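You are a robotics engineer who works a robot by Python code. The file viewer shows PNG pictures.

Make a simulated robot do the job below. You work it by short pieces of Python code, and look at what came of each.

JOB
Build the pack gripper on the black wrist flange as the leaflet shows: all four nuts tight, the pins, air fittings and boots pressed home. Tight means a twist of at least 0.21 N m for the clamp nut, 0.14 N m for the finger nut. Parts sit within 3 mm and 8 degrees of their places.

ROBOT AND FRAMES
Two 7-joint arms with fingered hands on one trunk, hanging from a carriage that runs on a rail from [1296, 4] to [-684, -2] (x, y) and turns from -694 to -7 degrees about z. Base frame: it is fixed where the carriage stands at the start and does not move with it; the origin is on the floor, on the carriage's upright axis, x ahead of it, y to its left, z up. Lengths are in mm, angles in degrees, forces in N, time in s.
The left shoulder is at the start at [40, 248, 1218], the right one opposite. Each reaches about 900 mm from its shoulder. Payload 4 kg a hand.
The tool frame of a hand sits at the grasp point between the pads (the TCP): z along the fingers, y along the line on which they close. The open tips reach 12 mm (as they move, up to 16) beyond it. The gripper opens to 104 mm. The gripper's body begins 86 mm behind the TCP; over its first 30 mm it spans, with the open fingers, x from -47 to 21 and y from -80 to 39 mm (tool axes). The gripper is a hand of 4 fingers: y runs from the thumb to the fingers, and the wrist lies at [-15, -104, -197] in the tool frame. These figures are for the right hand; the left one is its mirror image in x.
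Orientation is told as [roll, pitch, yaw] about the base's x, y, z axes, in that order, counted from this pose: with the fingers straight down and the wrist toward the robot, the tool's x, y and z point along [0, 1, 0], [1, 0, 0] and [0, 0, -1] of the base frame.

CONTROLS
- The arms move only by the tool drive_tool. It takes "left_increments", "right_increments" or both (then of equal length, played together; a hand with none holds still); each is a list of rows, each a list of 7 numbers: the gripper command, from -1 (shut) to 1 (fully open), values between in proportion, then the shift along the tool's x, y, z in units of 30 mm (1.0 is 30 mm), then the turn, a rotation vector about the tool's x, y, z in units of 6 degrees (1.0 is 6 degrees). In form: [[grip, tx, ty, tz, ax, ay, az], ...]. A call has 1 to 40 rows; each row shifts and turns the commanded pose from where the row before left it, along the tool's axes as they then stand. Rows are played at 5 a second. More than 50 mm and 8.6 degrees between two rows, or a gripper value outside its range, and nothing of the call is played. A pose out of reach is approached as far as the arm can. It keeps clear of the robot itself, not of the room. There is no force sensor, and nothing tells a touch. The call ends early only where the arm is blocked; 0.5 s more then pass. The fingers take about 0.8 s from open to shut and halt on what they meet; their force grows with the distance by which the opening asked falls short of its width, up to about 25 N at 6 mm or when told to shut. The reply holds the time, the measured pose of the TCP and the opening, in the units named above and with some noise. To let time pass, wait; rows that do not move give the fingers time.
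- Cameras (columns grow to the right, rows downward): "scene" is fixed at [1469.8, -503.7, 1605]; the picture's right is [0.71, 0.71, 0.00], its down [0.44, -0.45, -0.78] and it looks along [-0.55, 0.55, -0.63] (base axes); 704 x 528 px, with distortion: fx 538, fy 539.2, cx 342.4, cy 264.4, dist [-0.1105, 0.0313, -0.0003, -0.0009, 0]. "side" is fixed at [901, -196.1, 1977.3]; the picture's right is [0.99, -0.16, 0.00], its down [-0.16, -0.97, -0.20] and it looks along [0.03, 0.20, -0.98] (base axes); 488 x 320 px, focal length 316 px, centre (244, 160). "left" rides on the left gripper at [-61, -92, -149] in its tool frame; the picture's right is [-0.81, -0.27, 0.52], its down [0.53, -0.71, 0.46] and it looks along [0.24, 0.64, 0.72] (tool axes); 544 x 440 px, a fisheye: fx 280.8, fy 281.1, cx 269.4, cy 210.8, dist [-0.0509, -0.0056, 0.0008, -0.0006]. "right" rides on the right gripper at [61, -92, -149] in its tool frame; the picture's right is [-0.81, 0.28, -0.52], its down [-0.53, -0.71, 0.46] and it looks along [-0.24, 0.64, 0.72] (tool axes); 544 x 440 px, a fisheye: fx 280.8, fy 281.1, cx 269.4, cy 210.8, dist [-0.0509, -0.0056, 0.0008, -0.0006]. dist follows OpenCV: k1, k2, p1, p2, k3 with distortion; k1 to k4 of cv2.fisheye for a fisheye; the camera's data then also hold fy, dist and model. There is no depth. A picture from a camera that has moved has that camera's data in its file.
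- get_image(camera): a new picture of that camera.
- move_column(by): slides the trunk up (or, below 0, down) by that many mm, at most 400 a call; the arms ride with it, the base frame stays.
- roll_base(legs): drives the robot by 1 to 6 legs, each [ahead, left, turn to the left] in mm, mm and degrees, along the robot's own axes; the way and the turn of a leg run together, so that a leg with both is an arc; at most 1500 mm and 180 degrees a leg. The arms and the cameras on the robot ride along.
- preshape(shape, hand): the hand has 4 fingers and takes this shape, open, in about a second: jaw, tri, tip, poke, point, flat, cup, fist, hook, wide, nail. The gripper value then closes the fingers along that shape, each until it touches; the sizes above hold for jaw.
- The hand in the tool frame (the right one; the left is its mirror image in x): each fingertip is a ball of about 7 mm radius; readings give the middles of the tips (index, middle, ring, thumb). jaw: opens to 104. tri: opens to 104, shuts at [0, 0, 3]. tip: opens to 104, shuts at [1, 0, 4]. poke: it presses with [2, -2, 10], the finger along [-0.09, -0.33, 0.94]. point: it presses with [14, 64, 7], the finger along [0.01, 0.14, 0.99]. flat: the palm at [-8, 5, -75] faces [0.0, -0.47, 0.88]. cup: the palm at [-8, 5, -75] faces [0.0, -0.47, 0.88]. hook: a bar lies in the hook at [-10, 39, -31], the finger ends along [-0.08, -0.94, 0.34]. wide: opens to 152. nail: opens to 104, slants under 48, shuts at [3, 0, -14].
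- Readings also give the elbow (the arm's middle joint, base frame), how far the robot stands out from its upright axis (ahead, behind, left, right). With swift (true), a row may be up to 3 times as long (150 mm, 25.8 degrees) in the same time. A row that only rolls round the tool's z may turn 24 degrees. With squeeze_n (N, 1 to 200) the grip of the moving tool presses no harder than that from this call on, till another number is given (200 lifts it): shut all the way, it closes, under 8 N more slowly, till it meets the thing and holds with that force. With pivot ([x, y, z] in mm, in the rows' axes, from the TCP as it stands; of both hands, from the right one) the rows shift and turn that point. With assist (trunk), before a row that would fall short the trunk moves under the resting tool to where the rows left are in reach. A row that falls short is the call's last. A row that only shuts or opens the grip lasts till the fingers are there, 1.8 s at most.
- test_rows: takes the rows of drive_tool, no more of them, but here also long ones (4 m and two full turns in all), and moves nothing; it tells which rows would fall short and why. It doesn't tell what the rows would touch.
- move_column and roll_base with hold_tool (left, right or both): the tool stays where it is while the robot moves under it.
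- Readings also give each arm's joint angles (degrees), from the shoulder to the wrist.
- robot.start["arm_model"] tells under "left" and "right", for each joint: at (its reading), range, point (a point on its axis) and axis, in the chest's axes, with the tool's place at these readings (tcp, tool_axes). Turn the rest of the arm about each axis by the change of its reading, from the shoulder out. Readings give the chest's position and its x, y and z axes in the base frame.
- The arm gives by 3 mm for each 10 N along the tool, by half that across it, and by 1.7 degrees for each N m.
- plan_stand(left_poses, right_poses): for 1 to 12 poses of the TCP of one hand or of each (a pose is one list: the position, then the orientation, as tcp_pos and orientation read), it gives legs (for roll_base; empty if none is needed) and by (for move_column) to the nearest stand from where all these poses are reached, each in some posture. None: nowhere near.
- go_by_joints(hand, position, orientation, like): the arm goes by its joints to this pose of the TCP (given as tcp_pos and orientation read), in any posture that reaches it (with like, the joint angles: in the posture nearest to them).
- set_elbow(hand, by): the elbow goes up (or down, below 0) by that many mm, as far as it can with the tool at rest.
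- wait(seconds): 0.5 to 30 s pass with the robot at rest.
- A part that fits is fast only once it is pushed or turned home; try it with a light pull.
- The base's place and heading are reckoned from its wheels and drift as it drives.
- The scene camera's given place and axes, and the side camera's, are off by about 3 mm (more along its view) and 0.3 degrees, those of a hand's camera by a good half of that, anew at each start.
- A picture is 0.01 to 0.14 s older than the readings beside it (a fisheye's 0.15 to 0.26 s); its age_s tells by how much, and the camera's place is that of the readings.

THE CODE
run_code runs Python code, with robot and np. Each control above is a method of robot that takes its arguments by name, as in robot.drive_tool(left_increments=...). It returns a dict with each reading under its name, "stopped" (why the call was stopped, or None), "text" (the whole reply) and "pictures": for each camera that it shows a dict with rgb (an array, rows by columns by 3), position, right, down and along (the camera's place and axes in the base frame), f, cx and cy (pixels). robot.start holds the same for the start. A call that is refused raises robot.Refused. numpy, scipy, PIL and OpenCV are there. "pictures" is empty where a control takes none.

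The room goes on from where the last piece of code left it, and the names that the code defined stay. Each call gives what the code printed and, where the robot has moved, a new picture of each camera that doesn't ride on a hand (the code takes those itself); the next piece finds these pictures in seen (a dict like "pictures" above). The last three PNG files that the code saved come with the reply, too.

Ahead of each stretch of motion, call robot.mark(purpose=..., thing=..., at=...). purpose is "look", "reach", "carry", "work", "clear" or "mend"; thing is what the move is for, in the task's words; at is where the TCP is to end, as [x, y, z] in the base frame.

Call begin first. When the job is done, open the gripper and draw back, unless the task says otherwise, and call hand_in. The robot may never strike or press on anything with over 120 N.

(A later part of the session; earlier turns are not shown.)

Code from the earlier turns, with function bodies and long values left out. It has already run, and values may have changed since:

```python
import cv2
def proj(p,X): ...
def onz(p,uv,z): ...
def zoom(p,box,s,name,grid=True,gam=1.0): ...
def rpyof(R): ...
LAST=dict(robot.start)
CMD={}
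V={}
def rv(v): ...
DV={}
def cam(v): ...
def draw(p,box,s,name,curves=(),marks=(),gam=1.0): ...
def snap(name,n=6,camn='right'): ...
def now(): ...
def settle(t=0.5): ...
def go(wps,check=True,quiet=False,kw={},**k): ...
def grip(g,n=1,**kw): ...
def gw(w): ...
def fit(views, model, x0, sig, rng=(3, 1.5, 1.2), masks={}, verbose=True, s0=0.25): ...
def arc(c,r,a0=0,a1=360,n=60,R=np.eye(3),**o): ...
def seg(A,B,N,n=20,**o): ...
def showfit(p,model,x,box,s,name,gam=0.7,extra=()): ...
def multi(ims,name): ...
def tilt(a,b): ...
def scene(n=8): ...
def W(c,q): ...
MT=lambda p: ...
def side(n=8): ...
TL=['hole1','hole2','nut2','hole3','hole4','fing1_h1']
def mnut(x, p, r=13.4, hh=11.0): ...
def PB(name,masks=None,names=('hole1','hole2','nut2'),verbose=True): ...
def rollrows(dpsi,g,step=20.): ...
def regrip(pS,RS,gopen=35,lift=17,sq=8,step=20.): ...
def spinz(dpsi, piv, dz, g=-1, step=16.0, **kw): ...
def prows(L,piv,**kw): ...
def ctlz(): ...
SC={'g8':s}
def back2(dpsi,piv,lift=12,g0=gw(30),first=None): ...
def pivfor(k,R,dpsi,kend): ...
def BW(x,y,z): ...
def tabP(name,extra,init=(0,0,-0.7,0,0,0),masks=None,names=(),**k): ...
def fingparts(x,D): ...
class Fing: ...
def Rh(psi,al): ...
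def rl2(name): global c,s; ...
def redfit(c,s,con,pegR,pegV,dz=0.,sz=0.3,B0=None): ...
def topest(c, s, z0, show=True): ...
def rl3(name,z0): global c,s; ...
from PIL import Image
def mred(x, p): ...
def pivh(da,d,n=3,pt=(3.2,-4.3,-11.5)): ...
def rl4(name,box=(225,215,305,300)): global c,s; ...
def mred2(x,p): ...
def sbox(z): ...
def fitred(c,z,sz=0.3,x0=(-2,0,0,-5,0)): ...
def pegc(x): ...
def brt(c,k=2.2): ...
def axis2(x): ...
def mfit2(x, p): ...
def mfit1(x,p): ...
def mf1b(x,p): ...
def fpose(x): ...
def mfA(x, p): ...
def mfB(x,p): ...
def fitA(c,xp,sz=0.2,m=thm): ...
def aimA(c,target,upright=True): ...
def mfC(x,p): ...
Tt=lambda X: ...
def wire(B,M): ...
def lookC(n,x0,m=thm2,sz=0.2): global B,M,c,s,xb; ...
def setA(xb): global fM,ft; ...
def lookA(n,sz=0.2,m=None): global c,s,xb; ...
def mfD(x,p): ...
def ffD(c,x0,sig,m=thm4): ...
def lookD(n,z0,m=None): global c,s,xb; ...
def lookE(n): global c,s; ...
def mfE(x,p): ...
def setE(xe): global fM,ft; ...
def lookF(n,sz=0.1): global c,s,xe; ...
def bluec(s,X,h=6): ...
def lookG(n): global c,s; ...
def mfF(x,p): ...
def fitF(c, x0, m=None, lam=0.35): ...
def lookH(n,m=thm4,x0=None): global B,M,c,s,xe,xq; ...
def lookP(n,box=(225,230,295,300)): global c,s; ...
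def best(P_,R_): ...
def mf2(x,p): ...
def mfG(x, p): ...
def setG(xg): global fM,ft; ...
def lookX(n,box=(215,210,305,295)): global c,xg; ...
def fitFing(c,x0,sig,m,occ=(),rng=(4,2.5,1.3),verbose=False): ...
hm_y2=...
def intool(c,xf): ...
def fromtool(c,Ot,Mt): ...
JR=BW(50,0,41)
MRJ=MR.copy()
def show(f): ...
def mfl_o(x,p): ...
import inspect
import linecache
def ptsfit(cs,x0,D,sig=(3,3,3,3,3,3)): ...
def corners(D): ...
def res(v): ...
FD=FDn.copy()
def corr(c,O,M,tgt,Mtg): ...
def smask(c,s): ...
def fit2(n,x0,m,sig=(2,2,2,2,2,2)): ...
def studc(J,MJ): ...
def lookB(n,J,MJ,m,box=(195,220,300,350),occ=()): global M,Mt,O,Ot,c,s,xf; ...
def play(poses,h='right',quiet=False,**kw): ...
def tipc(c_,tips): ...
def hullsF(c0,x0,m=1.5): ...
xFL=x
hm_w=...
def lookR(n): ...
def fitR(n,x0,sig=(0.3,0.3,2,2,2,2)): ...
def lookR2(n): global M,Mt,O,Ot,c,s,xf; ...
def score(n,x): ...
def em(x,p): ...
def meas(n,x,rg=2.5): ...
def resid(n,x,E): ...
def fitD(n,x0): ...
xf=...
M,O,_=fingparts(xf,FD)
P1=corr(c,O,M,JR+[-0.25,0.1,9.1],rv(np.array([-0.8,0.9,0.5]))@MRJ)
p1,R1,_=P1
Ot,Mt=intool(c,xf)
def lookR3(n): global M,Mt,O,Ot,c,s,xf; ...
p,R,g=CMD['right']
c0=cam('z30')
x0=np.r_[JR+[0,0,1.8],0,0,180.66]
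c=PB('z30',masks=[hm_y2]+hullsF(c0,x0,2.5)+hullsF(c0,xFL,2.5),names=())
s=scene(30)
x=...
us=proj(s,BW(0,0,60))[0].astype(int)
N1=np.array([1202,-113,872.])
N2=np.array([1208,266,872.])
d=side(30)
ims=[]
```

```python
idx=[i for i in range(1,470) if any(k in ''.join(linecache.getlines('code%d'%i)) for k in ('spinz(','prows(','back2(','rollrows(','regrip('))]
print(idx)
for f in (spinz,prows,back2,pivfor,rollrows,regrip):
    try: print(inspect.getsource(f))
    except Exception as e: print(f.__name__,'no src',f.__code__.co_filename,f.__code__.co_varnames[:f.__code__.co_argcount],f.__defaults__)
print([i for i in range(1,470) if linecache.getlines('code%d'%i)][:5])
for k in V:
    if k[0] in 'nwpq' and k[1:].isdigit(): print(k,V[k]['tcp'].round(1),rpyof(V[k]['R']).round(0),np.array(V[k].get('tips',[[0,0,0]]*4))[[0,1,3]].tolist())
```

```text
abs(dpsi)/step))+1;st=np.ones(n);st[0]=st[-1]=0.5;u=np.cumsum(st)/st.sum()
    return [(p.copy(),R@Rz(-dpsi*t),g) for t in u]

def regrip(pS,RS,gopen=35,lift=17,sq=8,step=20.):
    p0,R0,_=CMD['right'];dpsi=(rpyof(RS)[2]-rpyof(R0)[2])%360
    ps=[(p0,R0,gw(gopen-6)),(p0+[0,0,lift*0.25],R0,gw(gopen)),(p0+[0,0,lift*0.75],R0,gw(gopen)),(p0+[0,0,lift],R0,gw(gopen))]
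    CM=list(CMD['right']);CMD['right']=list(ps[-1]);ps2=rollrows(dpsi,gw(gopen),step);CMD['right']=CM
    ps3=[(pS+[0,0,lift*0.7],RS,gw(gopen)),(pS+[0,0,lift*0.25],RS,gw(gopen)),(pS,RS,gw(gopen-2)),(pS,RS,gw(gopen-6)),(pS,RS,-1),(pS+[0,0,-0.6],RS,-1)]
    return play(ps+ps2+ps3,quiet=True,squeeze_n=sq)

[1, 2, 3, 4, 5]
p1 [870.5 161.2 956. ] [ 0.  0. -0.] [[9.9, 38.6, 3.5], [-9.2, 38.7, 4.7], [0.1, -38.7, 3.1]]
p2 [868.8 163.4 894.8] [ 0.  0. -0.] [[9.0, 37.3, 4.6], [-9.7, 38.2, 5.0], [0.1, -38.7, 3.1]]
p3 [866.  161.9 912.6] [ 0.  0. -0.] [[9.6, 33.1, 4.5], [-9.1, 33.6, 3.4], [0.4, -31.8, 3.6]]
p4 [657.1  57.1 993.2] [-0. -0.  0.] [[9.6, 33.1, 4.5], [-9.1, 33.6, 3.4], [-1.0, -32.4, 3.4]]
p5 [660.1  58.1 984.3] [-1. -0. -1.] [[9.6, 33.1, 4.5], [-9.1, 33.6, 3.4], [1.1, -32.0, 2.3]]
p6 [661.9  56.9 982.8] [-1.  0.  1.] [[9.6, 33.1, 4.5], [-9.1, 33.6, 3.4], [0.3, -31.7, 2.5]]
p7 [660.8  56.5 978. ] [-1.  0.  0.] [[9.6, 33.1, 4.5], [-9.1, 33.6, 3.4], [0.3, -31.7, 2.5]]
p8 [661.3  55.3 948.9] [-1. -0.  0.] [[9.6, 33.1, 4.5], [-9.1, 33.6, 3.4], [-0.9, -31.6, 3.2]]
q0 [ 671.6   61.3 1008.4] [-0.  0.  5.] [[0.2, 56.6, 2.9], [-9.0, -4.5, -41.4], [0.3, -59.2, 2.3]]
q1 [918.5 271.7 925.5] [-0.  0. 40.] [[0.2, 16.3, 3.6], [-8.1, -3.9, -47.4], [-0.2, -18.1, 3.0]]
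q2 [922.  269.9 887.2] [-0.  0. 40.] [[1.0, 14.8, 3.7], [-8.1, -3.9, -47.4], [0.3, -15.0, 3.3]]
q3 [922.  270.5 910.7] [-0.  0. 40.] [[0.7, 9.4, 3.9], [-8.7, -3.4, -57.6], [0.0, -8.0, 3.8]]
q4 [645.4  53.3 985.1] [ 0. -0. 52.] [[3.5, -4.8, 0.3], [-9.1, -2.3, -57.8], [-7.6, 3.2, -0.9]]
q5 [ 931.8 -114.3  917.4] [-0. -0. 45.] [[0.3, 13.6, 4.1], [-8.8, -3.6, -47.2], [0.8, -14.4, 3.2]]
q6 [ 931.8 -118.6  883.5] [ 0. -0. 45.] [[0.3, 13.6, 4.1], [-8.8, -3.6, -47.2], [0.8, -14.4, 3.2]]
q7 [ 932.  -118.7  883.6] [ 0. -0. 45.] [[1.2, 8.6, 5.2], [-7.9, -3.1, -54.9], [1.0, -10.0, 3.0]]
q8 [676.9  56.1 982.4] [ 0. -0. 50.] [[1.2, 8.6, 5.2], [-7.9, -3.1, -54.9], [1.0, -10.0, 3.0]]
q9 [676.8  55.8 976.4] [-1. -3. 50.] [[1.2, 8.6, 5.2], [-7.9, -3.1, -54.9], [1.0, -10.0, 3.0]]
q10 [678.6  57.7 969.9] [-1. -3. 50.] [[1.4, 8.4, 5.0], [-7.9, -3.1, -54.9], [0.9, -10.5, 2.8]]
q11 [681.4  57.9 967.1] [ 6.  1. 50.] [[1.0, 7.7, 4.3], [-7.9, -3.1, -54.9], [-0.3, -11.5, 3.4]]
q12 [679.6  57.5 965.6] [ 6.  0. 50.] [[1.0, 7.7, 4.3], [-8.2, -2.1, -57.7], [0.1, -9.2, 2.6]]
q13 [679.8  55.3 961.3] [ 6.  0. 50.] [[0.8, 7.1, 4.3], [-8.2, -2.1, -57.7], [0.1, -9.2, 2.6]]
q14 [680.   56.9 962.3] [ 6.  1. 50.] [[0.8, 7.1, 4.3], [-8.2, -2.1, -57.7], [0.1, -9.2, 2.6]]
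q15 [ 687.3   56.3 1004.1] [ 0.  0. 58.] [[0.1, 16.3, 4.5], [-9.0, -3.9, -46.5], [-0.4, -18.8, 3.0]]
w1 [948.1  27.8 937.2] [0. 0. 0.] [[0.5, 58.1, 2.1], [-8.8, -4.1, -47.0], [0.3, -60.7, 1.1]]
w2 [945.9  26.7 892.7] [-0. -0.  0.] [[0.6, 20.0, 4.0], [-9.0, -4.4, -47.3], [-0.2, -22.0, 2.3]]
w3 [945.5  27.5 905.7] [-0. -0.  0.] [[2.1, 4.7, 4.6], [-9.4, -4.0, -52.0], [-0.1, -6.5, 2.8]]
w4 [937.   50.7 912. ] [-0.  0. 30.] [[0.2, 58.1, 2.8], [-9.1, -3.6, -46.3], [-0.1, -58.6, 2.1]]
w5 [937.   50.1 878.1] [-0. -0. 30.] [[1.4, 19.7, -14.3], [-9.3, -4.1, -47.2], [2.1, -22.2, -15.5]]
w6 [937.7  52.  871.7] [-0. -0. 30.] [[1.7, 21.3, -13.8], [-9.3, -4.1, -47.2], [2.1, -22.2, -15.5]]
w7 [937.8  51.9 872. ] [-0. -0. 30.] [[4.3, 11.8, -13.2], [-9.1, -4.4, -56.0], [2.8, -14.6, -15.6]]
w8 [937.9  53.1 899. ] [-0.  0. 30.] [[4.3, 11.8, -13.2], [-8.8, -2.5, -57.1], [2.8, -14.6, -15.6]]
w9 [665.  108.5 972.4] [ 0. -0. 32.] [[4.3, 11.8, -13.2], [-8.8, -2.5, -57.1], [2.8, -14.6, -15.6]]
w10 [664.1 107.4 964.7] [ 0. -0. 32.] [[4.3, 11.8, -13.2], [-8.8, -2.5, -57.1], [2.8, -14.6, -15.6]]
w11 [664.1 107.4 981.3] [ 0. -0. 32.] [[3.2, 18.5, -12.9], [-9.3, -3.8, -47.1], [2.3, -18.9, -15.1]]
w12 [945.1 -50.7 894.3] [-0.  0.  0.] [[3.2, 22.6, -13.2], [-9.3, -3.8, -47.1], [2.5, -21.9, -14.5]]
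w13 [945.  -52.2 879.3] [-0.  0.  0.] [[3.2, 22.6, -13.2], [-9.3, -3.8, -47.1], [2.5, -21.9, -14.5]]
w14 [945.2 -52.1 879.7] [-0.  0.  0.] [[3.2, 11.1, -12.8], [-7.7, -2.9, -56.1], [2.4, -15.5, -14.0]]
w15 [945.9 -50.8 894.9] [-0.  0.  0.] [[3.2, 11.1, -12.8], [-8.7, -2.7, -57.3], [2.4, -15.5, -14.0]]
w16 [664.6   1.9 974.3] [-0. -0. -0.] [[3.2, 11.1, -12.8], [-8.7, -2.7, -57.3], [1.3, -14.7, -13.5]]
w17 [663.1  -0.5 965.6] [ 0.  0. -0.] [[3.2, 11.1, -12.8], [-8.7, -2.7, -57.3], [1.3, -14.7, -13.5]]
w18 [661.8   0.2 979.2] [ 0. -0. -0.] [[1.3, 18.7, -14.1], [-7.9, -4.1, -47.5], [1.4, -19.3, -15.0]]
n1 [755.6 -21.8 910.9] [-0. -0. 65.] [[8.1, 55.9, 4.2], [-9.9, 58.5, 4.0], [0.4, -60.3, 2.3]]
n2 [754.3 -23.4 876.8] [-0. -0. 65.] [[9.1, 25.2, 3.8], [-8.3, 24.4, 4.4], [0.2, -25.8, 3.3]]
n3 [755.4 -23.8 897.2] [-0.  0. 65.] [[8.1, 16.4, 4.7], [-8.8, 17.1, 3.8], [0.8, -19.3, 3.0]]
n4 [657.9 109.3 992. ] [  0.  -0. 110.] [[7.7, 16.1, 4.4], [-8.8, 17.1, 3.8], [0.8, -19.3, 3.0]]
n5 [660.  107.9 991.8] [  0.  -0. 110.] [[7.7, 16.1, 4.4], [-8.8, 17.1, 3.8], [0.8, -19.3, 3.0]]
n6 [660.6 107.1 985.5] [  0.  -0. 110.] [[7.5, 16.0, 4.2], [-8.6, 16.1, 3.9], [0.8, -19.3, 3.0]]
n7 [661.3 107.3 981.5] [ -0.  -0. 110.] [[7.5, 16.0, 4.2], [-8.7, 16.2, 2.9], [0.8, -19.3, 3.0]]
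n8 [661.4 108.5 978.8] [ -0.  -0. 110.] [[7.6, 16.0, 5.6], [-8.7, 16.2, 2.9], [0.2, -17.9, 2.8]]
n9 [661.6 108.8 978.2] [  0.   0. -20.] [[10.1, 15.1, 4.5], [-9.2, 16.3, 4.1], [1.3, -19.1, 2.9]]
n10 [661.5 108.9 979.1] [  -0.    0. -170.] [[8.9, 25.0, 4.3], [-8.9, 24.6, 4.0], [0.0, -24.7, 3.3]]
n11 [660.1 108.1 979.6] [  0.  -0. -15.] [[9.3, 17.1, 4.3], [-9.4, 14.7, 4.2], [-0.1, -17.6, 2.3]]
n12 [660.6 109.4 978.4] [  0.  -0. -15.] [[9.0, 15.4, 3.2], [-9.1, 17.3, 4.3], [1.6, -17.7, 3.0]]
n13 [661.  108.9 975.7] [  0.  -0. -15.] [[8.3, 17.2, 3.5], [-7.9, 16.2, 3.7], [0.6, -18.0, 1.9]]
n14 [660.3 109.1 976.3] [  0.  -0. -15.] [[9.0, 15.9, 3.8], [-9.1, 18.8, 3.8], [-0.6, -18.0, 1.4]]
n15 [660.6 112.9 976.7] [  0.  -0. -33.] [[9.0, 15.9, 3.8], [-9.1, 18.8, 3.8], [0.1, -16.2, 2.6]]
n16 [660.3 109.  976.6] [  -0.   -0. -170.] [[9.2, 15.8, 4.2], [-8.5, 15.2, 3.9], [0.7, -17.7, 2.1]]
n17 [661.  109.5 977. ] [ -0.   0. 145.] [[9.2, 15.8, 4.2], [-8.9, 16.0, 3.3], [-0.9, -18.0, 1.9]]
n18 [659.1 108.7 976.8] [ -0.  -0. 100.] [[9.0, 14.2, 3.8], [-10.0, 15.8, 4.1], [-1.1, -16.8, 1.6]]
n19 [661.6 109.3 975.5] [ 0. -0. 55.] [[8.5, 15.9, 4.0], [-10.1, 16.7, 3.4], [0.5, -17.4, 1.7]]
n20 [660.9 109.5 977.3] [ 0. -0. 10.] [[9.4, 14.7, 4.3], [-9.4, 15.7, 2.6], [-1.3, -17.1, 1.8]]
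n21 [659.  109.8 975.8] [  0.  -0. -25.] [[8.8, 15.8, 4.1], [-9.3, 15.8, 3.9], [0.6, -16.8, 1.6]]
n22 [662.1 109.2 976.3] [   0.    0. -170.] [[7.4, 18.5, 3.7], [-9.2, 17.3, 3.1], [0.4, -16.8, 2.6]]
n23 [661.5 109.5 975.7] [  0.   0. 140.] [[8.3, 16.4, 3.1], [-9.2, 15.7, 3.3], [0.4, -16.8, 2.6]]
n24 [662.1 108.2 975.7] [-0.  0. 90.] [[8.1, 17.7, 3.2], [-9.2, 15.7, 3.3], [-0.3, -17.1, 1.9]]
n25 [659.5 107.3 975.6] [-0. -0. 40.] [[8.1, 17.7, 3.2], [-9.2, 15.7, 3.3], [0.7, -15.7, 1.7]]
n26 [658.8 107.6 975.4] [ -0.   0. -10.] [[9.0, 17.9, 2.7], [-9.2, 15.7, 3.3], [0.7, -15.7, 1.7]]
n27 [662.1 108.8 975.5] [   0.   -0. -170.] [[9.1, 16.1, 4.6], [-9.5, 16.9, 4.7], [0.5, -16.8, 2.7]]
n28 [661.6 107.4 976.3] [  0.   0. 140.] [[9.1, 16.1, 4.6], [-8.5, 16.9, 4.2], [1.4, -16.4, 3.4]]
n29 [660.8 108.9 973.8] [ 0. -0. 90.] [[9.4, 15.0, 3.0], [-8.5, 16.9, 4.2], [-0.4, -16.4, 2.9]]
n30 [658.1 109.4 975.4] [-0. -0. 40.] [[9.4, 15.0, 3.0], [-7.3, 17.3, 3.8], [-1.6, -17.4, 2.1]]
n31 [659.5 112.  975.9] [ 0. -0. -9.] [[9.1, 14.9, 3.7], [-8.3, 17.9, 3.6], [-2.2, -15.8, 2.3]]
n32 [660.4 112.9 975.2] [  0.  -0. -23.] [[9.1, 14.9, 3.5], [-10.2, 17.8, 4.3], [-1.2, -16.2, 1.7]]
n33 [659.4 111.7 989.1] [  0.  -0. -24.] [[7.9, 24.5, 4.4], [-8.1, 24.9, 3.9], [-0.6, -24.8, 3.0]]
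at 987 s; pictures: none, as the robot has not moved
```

```python
print(list(SC.keys()))
def handzoom(n,pts=(),sc=7,r=45):
    s_=SC[n];c_=cam(n);u=proj(s_,W(c_,np.array([0,0,-35.])))[0].astype(int)
    return draw(s_,(u[0]-r,u[1]-r,u[0]+r,u[1]+r),sc,'a.png',marks=[W(c_,np.array(q,float)) for q in list(V[n]['tips'])+list(pts)],gam=0.6)
multi([handzoom('z30',[(-28,18,-38),(-28,35,-38)],8),handzoom('z23',[(-28,18,-38),(-28,35,-38)],8)],'a.png')
def mbr(x,p):
    t=np.array(x[:3]);r,hh=x[3],x[4];v=p['position']-t;az=np.degrees(np.arctan2(v[1],v[0]))
    return [arc(t,r,az+100,az+260,20,thr=3),arc(t-[0,0,hh],r,az-50,az+50,12,thr=2),arc(t,x[5],0,360,16,pol=1,thr=3)]+([seg(t+r*np.array([np.cos(np.radians(az+a)),np.sin(np.radians(az+a)),0])-[0,0,2],t+r*np.array([np.cos(np.radians(az+a)),np.sin(np.radians(az+a)),0])-[0,0,hh-2],np.array([np.cos(np.radians(az+a)),np.sin(np.radians(az+a)),0]),5,thr=2) for a in(-90,90)] if np.hypot(v[0],v[1])>0.6*v[2] else [])
ims=[]
for k,N in (('t2',N2),('t3',N2),('y5',N2),('y2',N2),('z20',N1),('x2',N1)):
    c_=cam(k);x0=np.r_[N,10,11.7,2.7]
    u0={'t2':(183.5,214.5),'t3':(179,228),'y5':(181,196),'z20':(16,214)}.get(k)
    if u0: x0[:3]=onz(c_,u0,872)
    x=fit([c_],mbr,x0,[3,3,0.3 if k!='x2' else 3,1,2,1],rng=(4,2,1.3));u=proj(c_,x[:3])[0].astype(int);r=int(22*230/np.linalg.norm(c_['position']-N))
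    ims.append(cv2.resize(showfit(c_,mbr,x,(u[0]-r,u[1]-r,u[0]+r,u[1]+r),240/(2*r),'b.png'),(240,240)))
multi(ims,'b.png');
```

```text
['g8', 'u12', 'u13', 'u14', 'u15', 'u16', 'u17', 'u18', 'u19', 'u20', 'u21', 'u22', 'u23', 'u24', 'u25', 'u26', 'u27', 'u28', 'v18', 'v19', 'v20', 'v21', 'v22', 'v23', 'z5', 'z6', 'z7', 'z8', 'z9', 'z10', 'z11', 'z12', 'z14', 'z15', 'z16', 'z17', 'z18', 'z19', 'z23', 'z24', 'z25', 'z26', 'z27', 'z28', 'z29', 'z30']
fit [1210.58  265.58  872.01   10.94   11.06    3.07] sd [0.17 0.19 0.3  0.11 0.62 0.13] n [20, 10, 16, 5, 5] med|r| [0.41, 0.22, 0.23, 0.12, 0.27]
fit [1210.59  265.2   872.     11.05   10.08    2.97] sd [0.18 0.21 0.3  0.2  0.89 0.12] n [20, 10, 16] med|r| [0.24, 0.52, 0.13]
fit [1210.14  265.08  872.     10.96   10.26    2.79] sd [0.25 0.14 0.3  0.14 0.55 0.15] n [20, 12, 16, 4, 5] med|r| [0.15, 0.09, 0.15, 0.77, 0.17]
fit [1207.8   268.13  871.98    9.39   11.88    2.59] sd [0.34 0.29 0.3  0.27 0.63 0.19] n [9, 6, 11, 0, 2] med|r| [0.4, 0.23, 0.13, None, 0.69]
fit [1202.33 -116.65  872.01   11.14   11.23    3.  ] sd [0.11 0.25 0.3  0.13 0.61 0.14] n [20, 11, 16, 4, 5] med|r| [0.1, 0.08, 0.07, 0.06, 0.2]
fit [1202.41 -115.96  874.84    9.8    12.78    2.87] sd [2.85 0.5  0.92 0.34 0.58 0.58] n [16, 10, 8, 5, 3] med|r| [0.78, 0.25, 0.18, 0.38, 0.07]
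at 987 s; pictures: a.png, b.png
```

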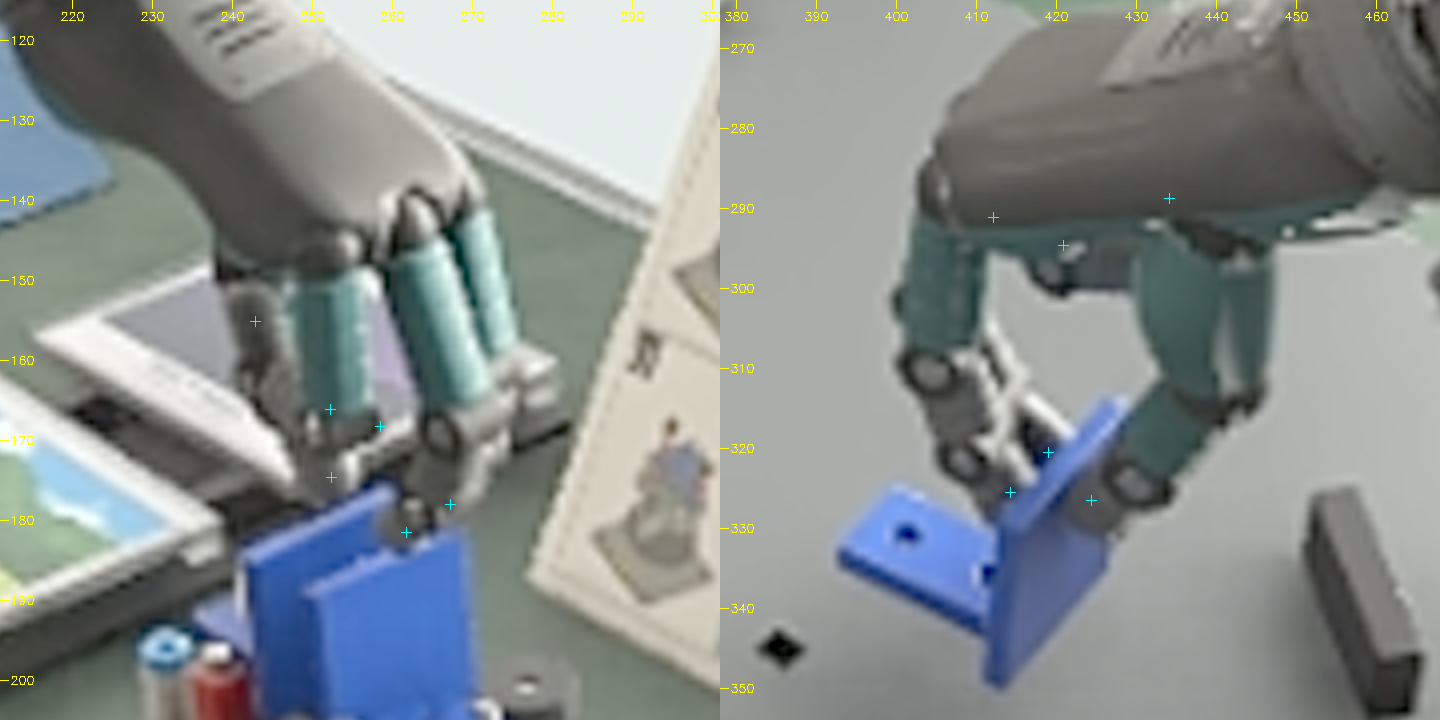

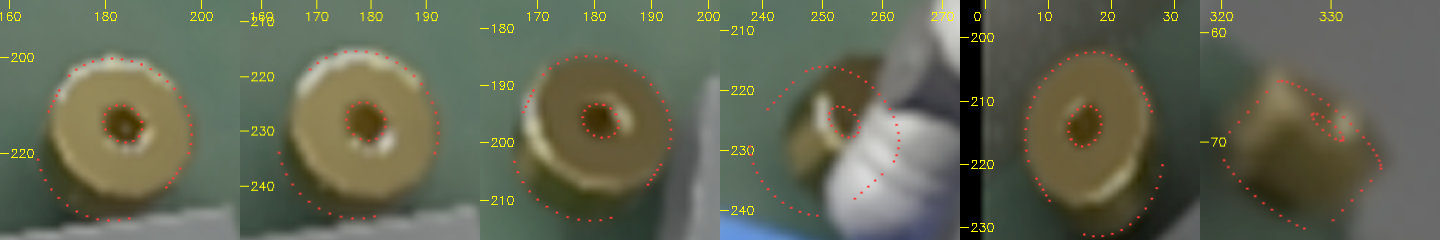

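```python
def onx(n,uv,xt,p_=None):
    s_=SC[n] if p_ is None else p_;c_=cam(n);A=onz(s_,uv,900.);o=np.array(s_['position']);d_=A-o
    ot=c_['R'].T@(o-c_['tcp']);dt=c_['R'].T@d_;return ot+dt*(xt-ot[0])/dt[0]
for nm,n,uv,xt in (('ringPIP','z30',(249.8,169),-37),('ringMCP','z30',(252.5,146),-30),('ringDIP','z30',(243.5,163),-30),('midPIP','z30',(265.5,169.5),-18),('midDIP','z30',(263,179),-16),('midMCP','z30',(262.5,142),-11),
   ('idxPIP','z23',(404,310.5),17),('idxDIP','z23',(408,322),16),('idxMCP','z23',(404.5,287),18),('thIP','z23',(429.5,324),9),('thMCP','z23',(441,313.5),6),('thMCPb','z23',(445.5,313),3),('ringDIP','z23',(420.5,298),-19)):
    print(nm,onx(n,uv,xt).round(1))
print(V['z30']['tips'],V['z23']['tips'])
ks=[k for k in SC if k[0] in 'uvg'];print([(k,rpyof(V[k]['R']).round(0).tolist()) for k in ks if k in V])
multi([handzoom(k,[],6,55) for k in ('u19','v20')],'a.png')
multi([handzoom(k,[],6,55) for k in ('g8','z19')],'b.png');
```

```text
ringPIP [-37.   20.  -36.3]
ringMCP [-30.   29.7 -83.5]
ringDIP [-30.   -4.1 -39.9]
midPIP [-18.   43.2 -33.2]
midDIP [-16.   29.9  -8.1]
midMCP [-11.   37.7 -86.1]
idxPIP [ 17.   27.2 -31.7]
idxDIP [16.  18.  -8.2]
idxMCP [ 18.   30.1 -84. ]
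thIP [  9.  -18.5 -17. ]
thMCP [  6.  -34.5 -47.4]
thMCPb [  3.  -41.  -49.4]
ringDIP [-19.   14.3 -38.7]
[[8.5, 15.5, 4.5], [-8.8, 17.2, 4.1], [-25.4, -7.6, -54.1], [0.0, -18.4, 2.3]] [[7.8, 9.0, 2.5], [-8.6, 7.8, 3.4], [-24.9, -5.5, -65.1], [1.3, -7.2, 1.7]]
[('g8', [0.0, -0.0, -40.0]), ('u12', [45.0, -3.0, -3.0]), ('u13', [45.0, -3.0, -3.0]), ('u14', [44.0, -3.0, -3.0]), ('u15', [45.0, -3.0, -3.0]), ('u16', [45.0, -3.0, -3.0]), ('u17', [44.0, -3.0, -3.0]), ('u18', [30.0, -3.0, -2.0]), ('u19', [14.0, -4.0, -1.0]), ('u20', [14.0, -4.0, -1.0]), ('u21', [14.0, 1.0, -1.0]), ('u22', [14.0, 1.0, -1.0]), ('u23', [14.0, 1.0, -1.0]), ('u24', [14.0, 1.0, -1.0]), ('u25', [14.0, 1.0, -1.0]), ('u26', [14.0, 1.0, -1.0]), ('u27', [14.0, 1.0, -1.0]), ('u28', [14.0, 1.0, -1.0]), ('v18', [-8.0, -18.0, 136.0]), ('v19', [-5.0, -18.0, 136.0]), ('v20', [-5.0, -18.0, 135.0]), ('v21', [-5.0, -18.0, 135.0]), ('v22', [-5.0, -18.0, 136.0]), ('v23', [-5.0, -18.0, 135.0])]
at 987 s; pictures: a.png, b.png
```

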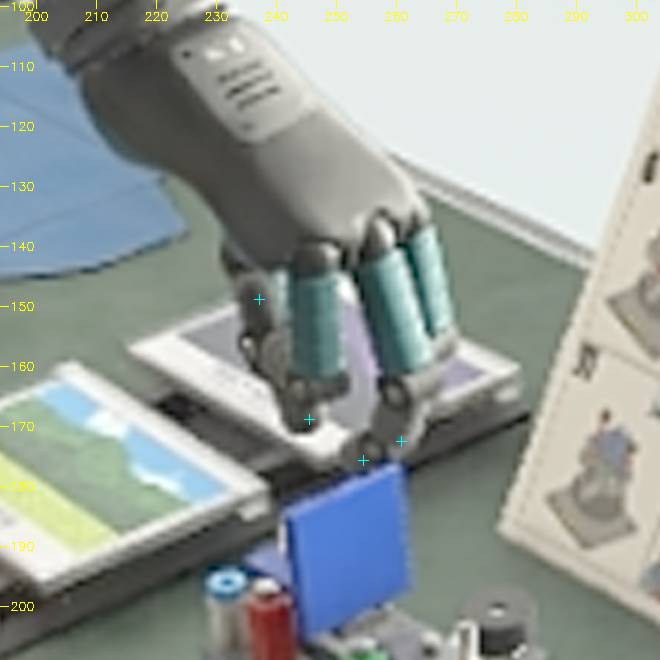

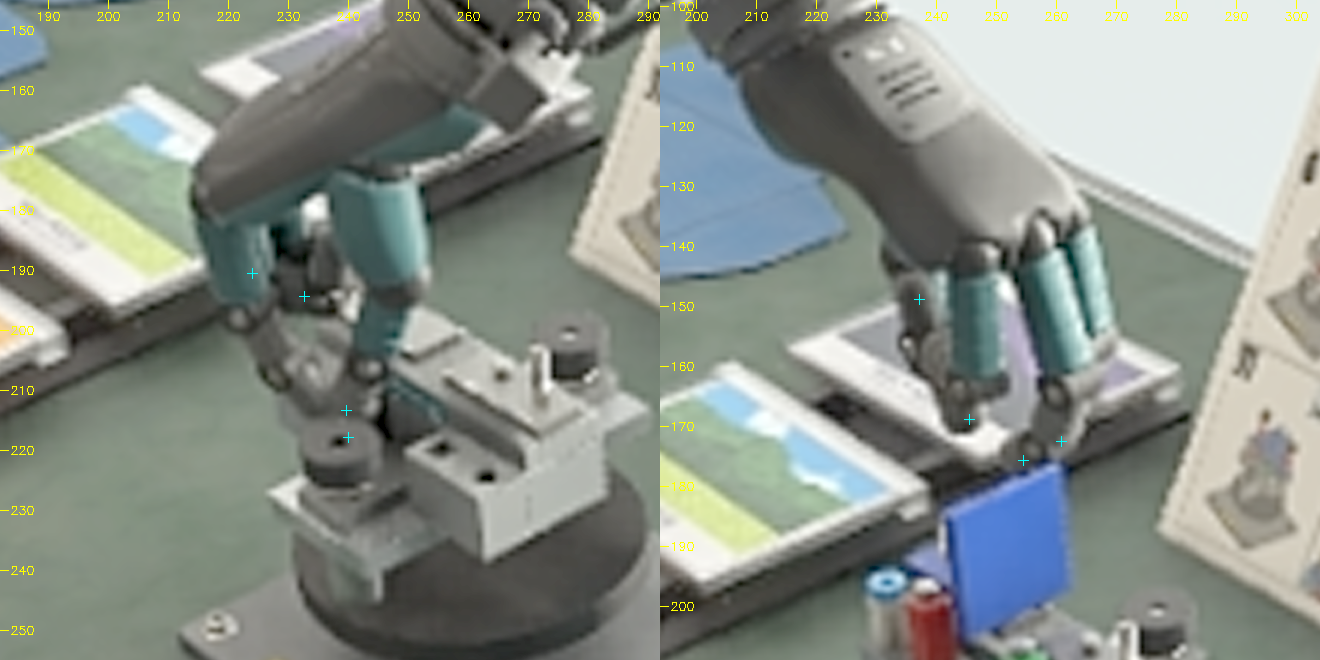

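```python
B1=np.array([1202.2,-116.2,871.3]);B2=np.array([1210.4,265.3,871.3])
Rv=Rh(2,0);T=B1-Rv@np.array([0,-1.5,-0.4]);print(T)
robot.mark(purpose='reach',thing='brass finger nut',at=[round(v) for v in T])
p,R,g=CMD['right'];g=gw(30)
go([(np.array([770,30,1075.]),Rh(5,0),g),(np.array([1050,-65,1000.]),Rv,g),(T+[-22,6,65],Rv,g),(T+[0,0,24],Rv,g)],v=40,w=6,kw=dict(squeeze_n=200));settle(0.8);snap('a0',8);c=cam('a0');s=scene(16)
print(LAST['right_fingertips']);u=proj(c,B1)[0].astype(int)
def mbr(x,p,r=10.8,hh=11.,rh=2.9):
    t=np.array(x[:3]);M=tilt(x[3],x[4]);n=M[:,2];v=M.T@(p['position']-t);az=np.degrees(np.arctan2(v[1],v[0]))
    if len(x)>5: r,hh,rh=x[5:8]
    return [arc(t,r,az+100,az+260,24,M,thr=3),arc(t-hh*n,r,az-70,az+70,18,M,thr=2),arc(t,rh,0,360,16,M,pol=1,thr=3),arc(t,r,az-75,az+75,18,M,pol=-1,thr=2)]
showfit(c,mbr,np.r_[B1,0,0],(180,200,330,350),6,'b.png',gam=0.6);
```

```text
[1203.7  -116.15  870.9 ]
t 990.4 tcp [1205.02 -116.07  896.48] rpy [-0.2   0.21  2.08] err [1.32 0.08 1.58] [-0.21  0.21  0.08] w 28.0 q [-20.8, 42.3, -22.8, 94.1, -13.2, -46.9, 86.1] Lelb [714.3, 365.9, 1283.3] chest z 1540.8
  tips [[7.5, 21.7, 4.4], [-8.2, 22.9, 3.9], [-25.4, -7.6, -54.1], [0.1, -23.1, 3.0]]
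[[7.5, 21.7, 4.4], [-8.2, 22.9, 3.9], [-25.4, -7.6, -54.1], [0.1, -23.1, 3.0]]
at 991 s; pictures: scene, side, b.png
```

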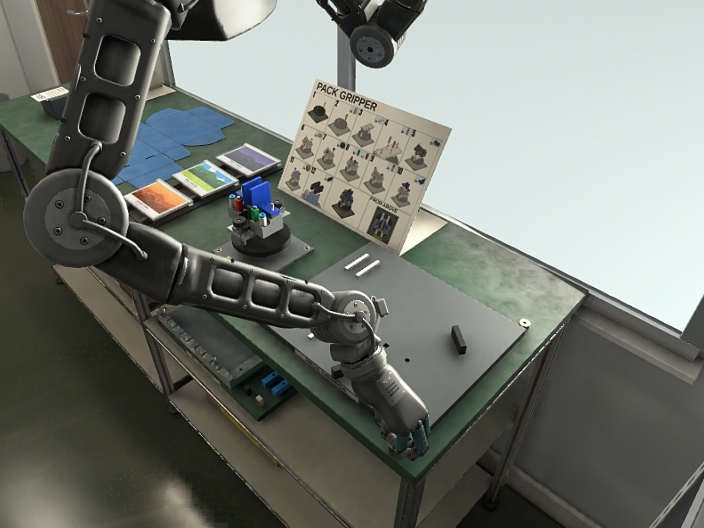

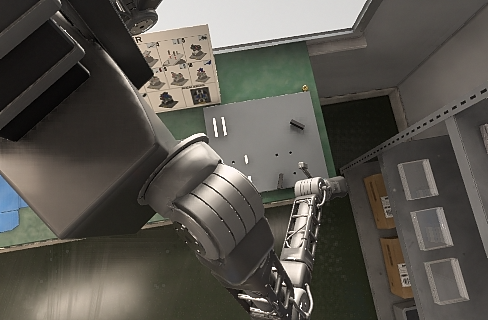

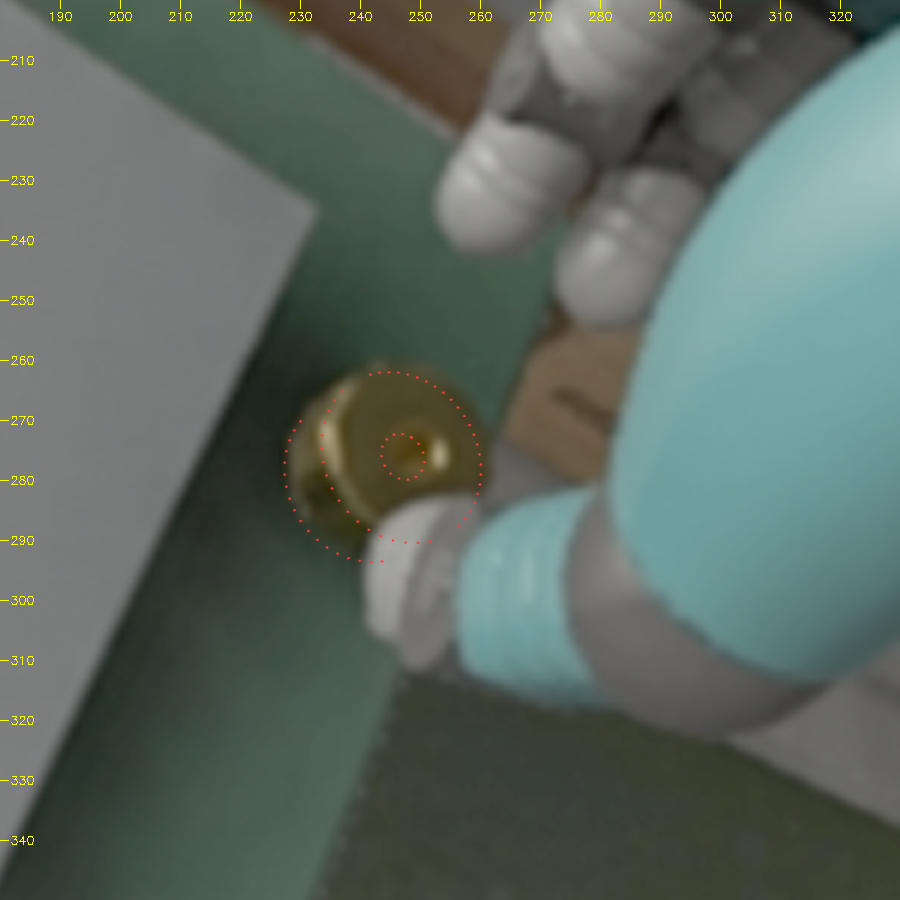

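```python
hm_a=[(250,238),(255,222),(290,165),(340,135),(544,170),(544,440),(440,440),(300,328),(240,314),(238,292),(250,281),(280,278),(270,252)]
c0=cam('a0');print(onz(c0,(233.3,235),878.4))
c=tabP('a0',MT,masks=[hm_a],names=TL)
xb=fit([c],mbr,np.r_[onz(c,(248.5,275),871.3),0,0,10.8,11,2.9],[2,2,0.1,0.01,0.01,1,1,1],rng=(3,2,1.3),masks={0:[hm_a]})
print('nut in tool',c['R'].T@(xb[:3]-c['tcp']))
multi([showfit(c,mbr,xb,(215,245,275,305),11,'b.png',gam=0.6),draw(c,(0,0,544,440),1.5,'b.png',[q[0] for q in MT(c)] if MT.__code__.co_argcount==1 else [],gam=0.7)],'b.png');
```

```text
[1220.88  -92.1   878.4 ]
a0 dv [ 1.23 -0.24  0.16  0.02  0.   -0.01] sd [1.09 0.35 1.65] edges 56 0.05 pts {} tcp [1206.22 -116.13  897.05] rpy [-0.19  0.14  2.06]
fit [1204.75 -116.96  871.3    -0.      0.     11.47   10.09    2.95] sd [0.14 0.14 0.1  0.01 0.01 0.1  0.45 0.23] n [17, 13, 6, 13] med|r| [0.16, 0.19, 0.23, 0.21]
nut in tool [-0.7  -1.44 25.76]
at 991 s; pictures: b.png
```

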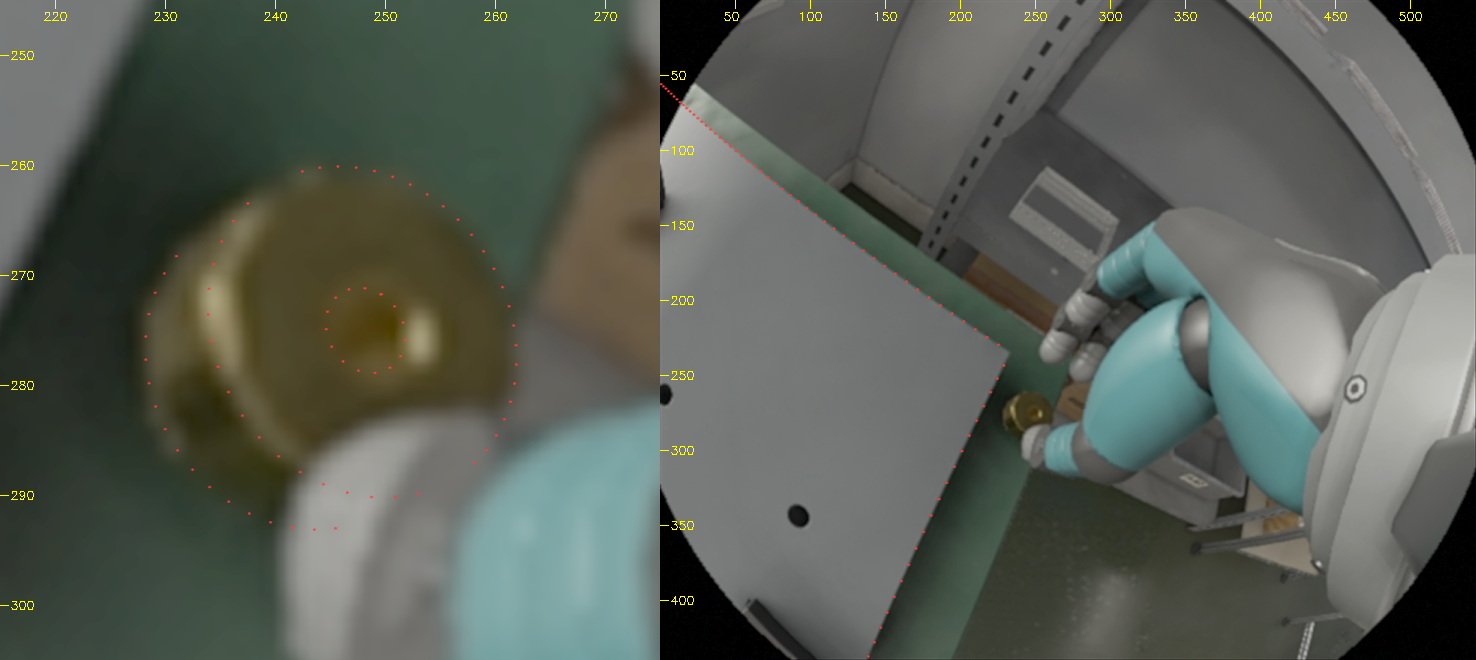

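```python
p,R,g=CMD['right'];pt=p+R@np.array([-0.5,-0.4,24.0])
go([(pt,R,gw(27))],v=9,quiet=True);settle(0.7);snap('a1',8);s=scene(20)
c=tabP('a1',MT,masks=[hm_a],names=TL,init=DV['a0'])
xb=fit([c],mbr,np.r_[xb[:3],0,0,11,10.5,2.9],[2,2,0.1,0.01,0.01,1,1,1],rng=(3,2,1.3),masks={0:[hm_a]})
print('nut in tool',c['R'].T@(xb[:3]-c['tcp']),'read-ctl',now()[0]-ctlz(),LAST['right_fingertips'],now()[0])
us=proj(s,xb[:3])[0].astype(int)
multi([showfit(c,mbr,xb,(225,215,305,305),8,'b.png',gam=0.6),draw(s,(us[0]-30,us[1]-35,us[0]+35,us[1]+25),12,'b.png',[q[0] for q in mbr(xb,s)],marks=[W(c,np.array(q,float)) for q in LAST['right_fingertips']],gam=0.7)],'b.png');
```

```text
a1 dv [ 0.87 -1.61  0.21  0.02  0.01 -0.  ] sd [1.21 0.38 1.55] edges 52 0.05 pts {} tcp [1205.58 -116.69  873.13] rpy [-0.14  0.1   2.06]
fit [1205.41 -117.21  871.3    -0.      0.     11.59   10.24    2.96] sd [0.17 0.16 0.1  0.01 0.01 0.13 0.45 0.25] n [5, 11, 6, 14] med|r| [0.16, 0.55, 0.26, 0.19]
nut in tool [-0.51 -0.18  1.83] read-ctl [0.75 1.19 0.59] [[9.5, 21.1, 4.6], [-9.4, 21.6, 3.5], [-25.4, -7.6, -54.1], [-0.1, -22.8, 3.3]] [1204.71 -115.08  872.92]
at 993 s; pictures: scene, side, b.png
```

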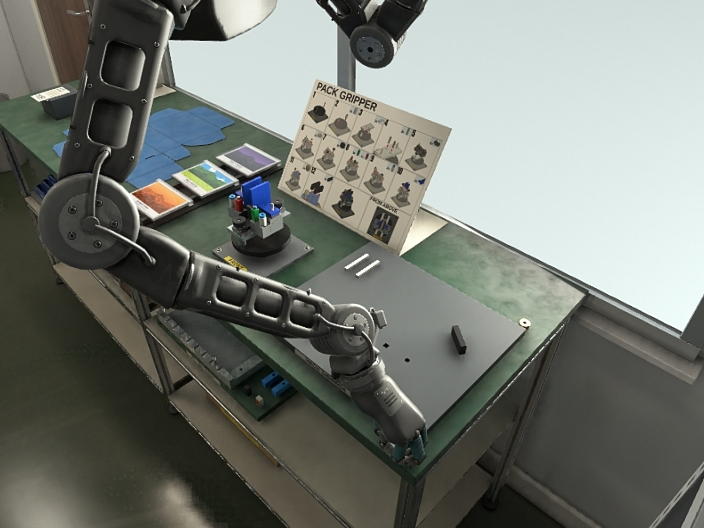

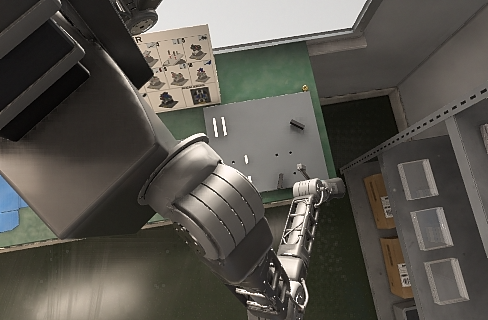

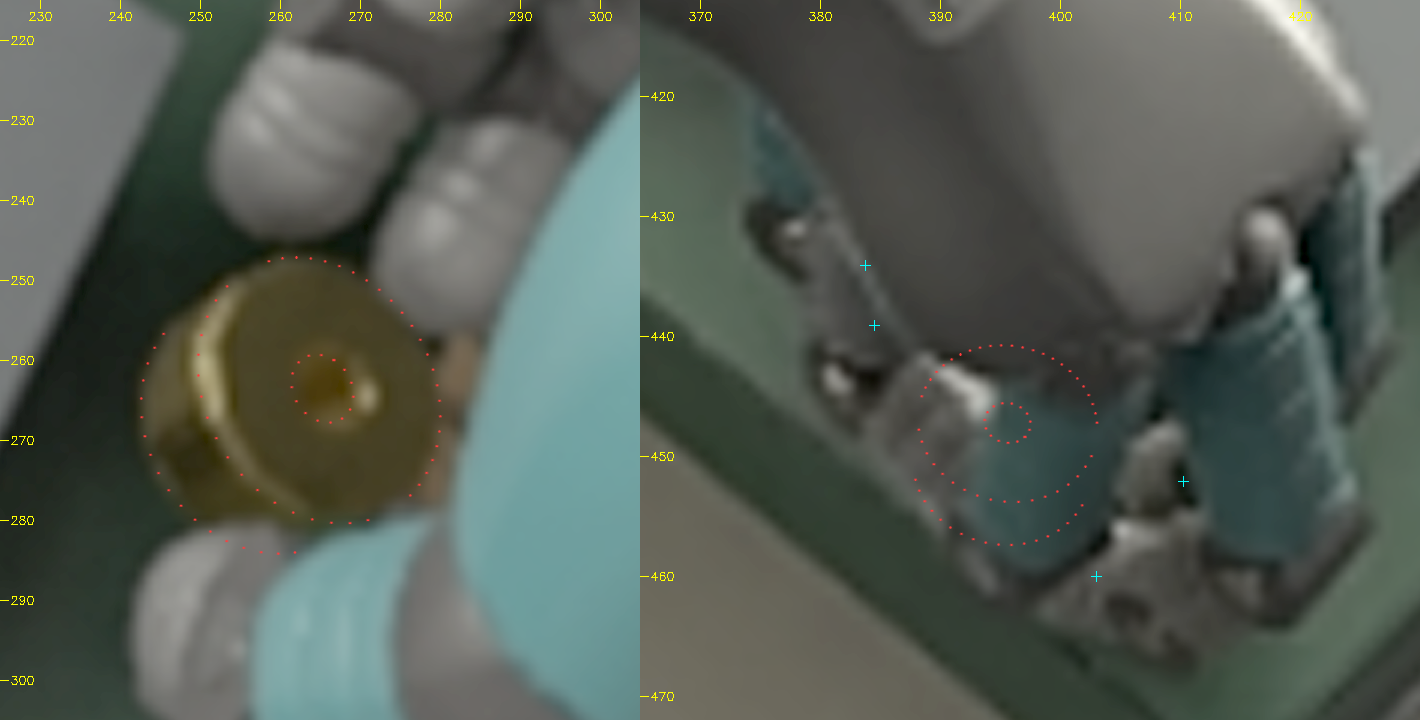

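```python
p,R,g=CMD['right'];pt=p+R@np.array([-0.2,0.2,1.9])
play([(pt,R,gw(27))],quiet=True);settle(0.5);print('read-ctl',now()[0]-ctlz(),now()[0],LAST['right_fingertips'])
grip(gw(14),1,squeeze_n=6);print(LAST['right_fingertips'],LAST['right_grip_width']);settle(0.6);print(LAST['right_fingertips'],LAST['right_grip_width'])
snap('a2',8);c=tabP('a2',MT,masks=[hm_a],names=TL,init=DV['a1'])
hm_b=[(250,244),(255,222),(290,165),(340,135),(544,170),(544,440),(440,440),(300,328),(240,314),(241,282),(250,274),(280,272),(279,260),(270,248)]
xb=fit([c],mbr,np.r_[xb[:3],0,0,11.5,10.2,2.9],[2,2,0.1,2,2,0.01,0.01,0.01],rng=(3,2,1.3),masks={0:[hm_b]})
print('nut in tool',c['R'].T@(xb[:3]-c['tcp']))
showfit(c,mbr,xb,(225,215,305,305),8,'b.png',gam=0.6);
```

```text
read-ctl [0.47 1.04 3.51] [1204.67 -115.32  873.76] [[8.9, 20.1, 4.1], [-9.4, 21.6, 3.5], [-25.4, -7.6, -54.1], [-0.1, -22.8, 3.3]]
[[8.5, 14.6, 4.1], [-9.4, 14.8, 3.3], [-25.5, -7.0, -56.4], [0.3, -16.4, 2.6]] 17.8
[[7.7, 15.1, 3.8], [-9.5, 12.8, 2.4], [-24.7, -6.9, -62.1], [0.2, -14.8, 2.0]] 17.6
a2 dv [ 1.05 -0.72  0.13  0.08  0.   -0.09] sd [1.21 0.38 1.56] edges 53 0.07 pts {} tcp [1205.38 -115.83  873.3 ] rpy [-0.07  0.18  2.12]
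fit [1209.18 -116.79  871.31    0.04    0.77   11.5    10.2     2.9 ] sd [0.2  0.13 0.1  1.14 1.44 0.01 0.01 0.01] n [0, 9, 7, 11] med|r| [None, 0.23, 0.12, 0.21]
nut in tool [-1.09  3.76  1.98]
at 995 s; pictures: scene, side, b.png
```

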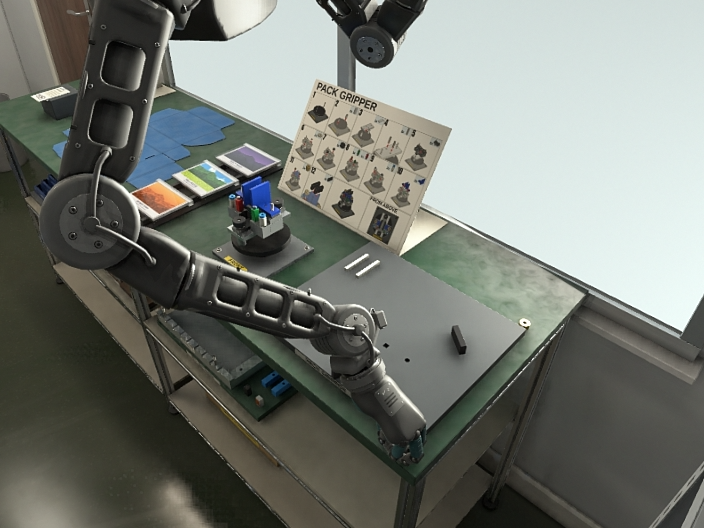

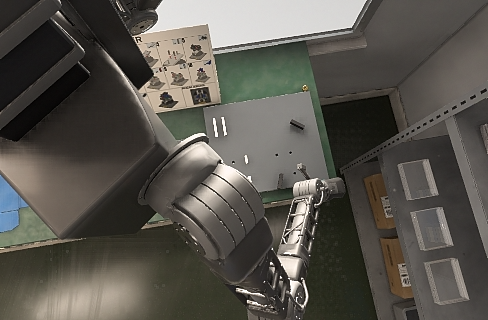

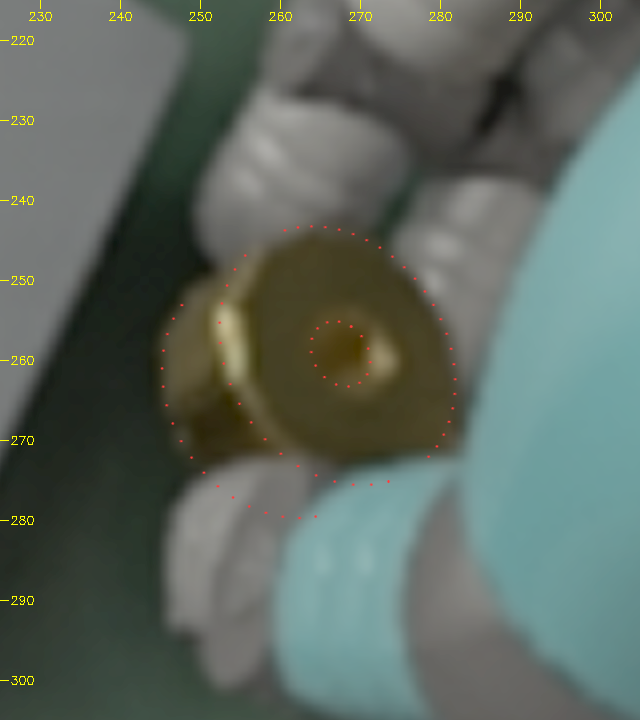

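```python
robot.mark(purpose='carry',thing='brass finger nut',at=[711,56,1030])
p,R,g=CMD['right']
play([(p+[0,0,z],R,g) for z in (3,8,16,26)],quiet=True);settle(0.6);snap('a3',8);c=cam('a3');s=scene(20)
nt=np.array([0.3,1.3,-2.])
xb=fit([c],mbr,np.r_[W(c,nt),0,0,11.2,10.2,2.9],[3,3,0.1,3,3,0.01,0.01,0.01],rng=(3,2,1.3),masks={0:[hm_b]})
print('nut in tool',c['R'].T@(xb[:3]-c['tcp']),LAST['right_fingertips'],LAST['right_grip_width'])
multi([showfit(c,mbr,xb,(225,215,305,305),8,'b.png',gam=0.6),zoom(cam('a2'),(225,215,305,305),8,'b.png',gam=0.6)],'b.png');
```

```text
fit [1205.67 -115.24  897.3    -1.16    0.62   11.2    10.2     2.9 ] sd [0.17 0.13 0.1  1.47 1.75 0.01 0.01 0.01] n [0, 10, 14, 10] med|r| [None, 0.37, 0.27, 0.09]
nut in tool [ 0.82  1.23 -2.01] [[8.7, 14.9, 3.8], [-9.0, 13.9, 2.8], [-24.4, -4.9, -63.0], [-0.7, -15.9, 2.1]] 17.7
at 997 s; pictures: scene, side, b.png
```

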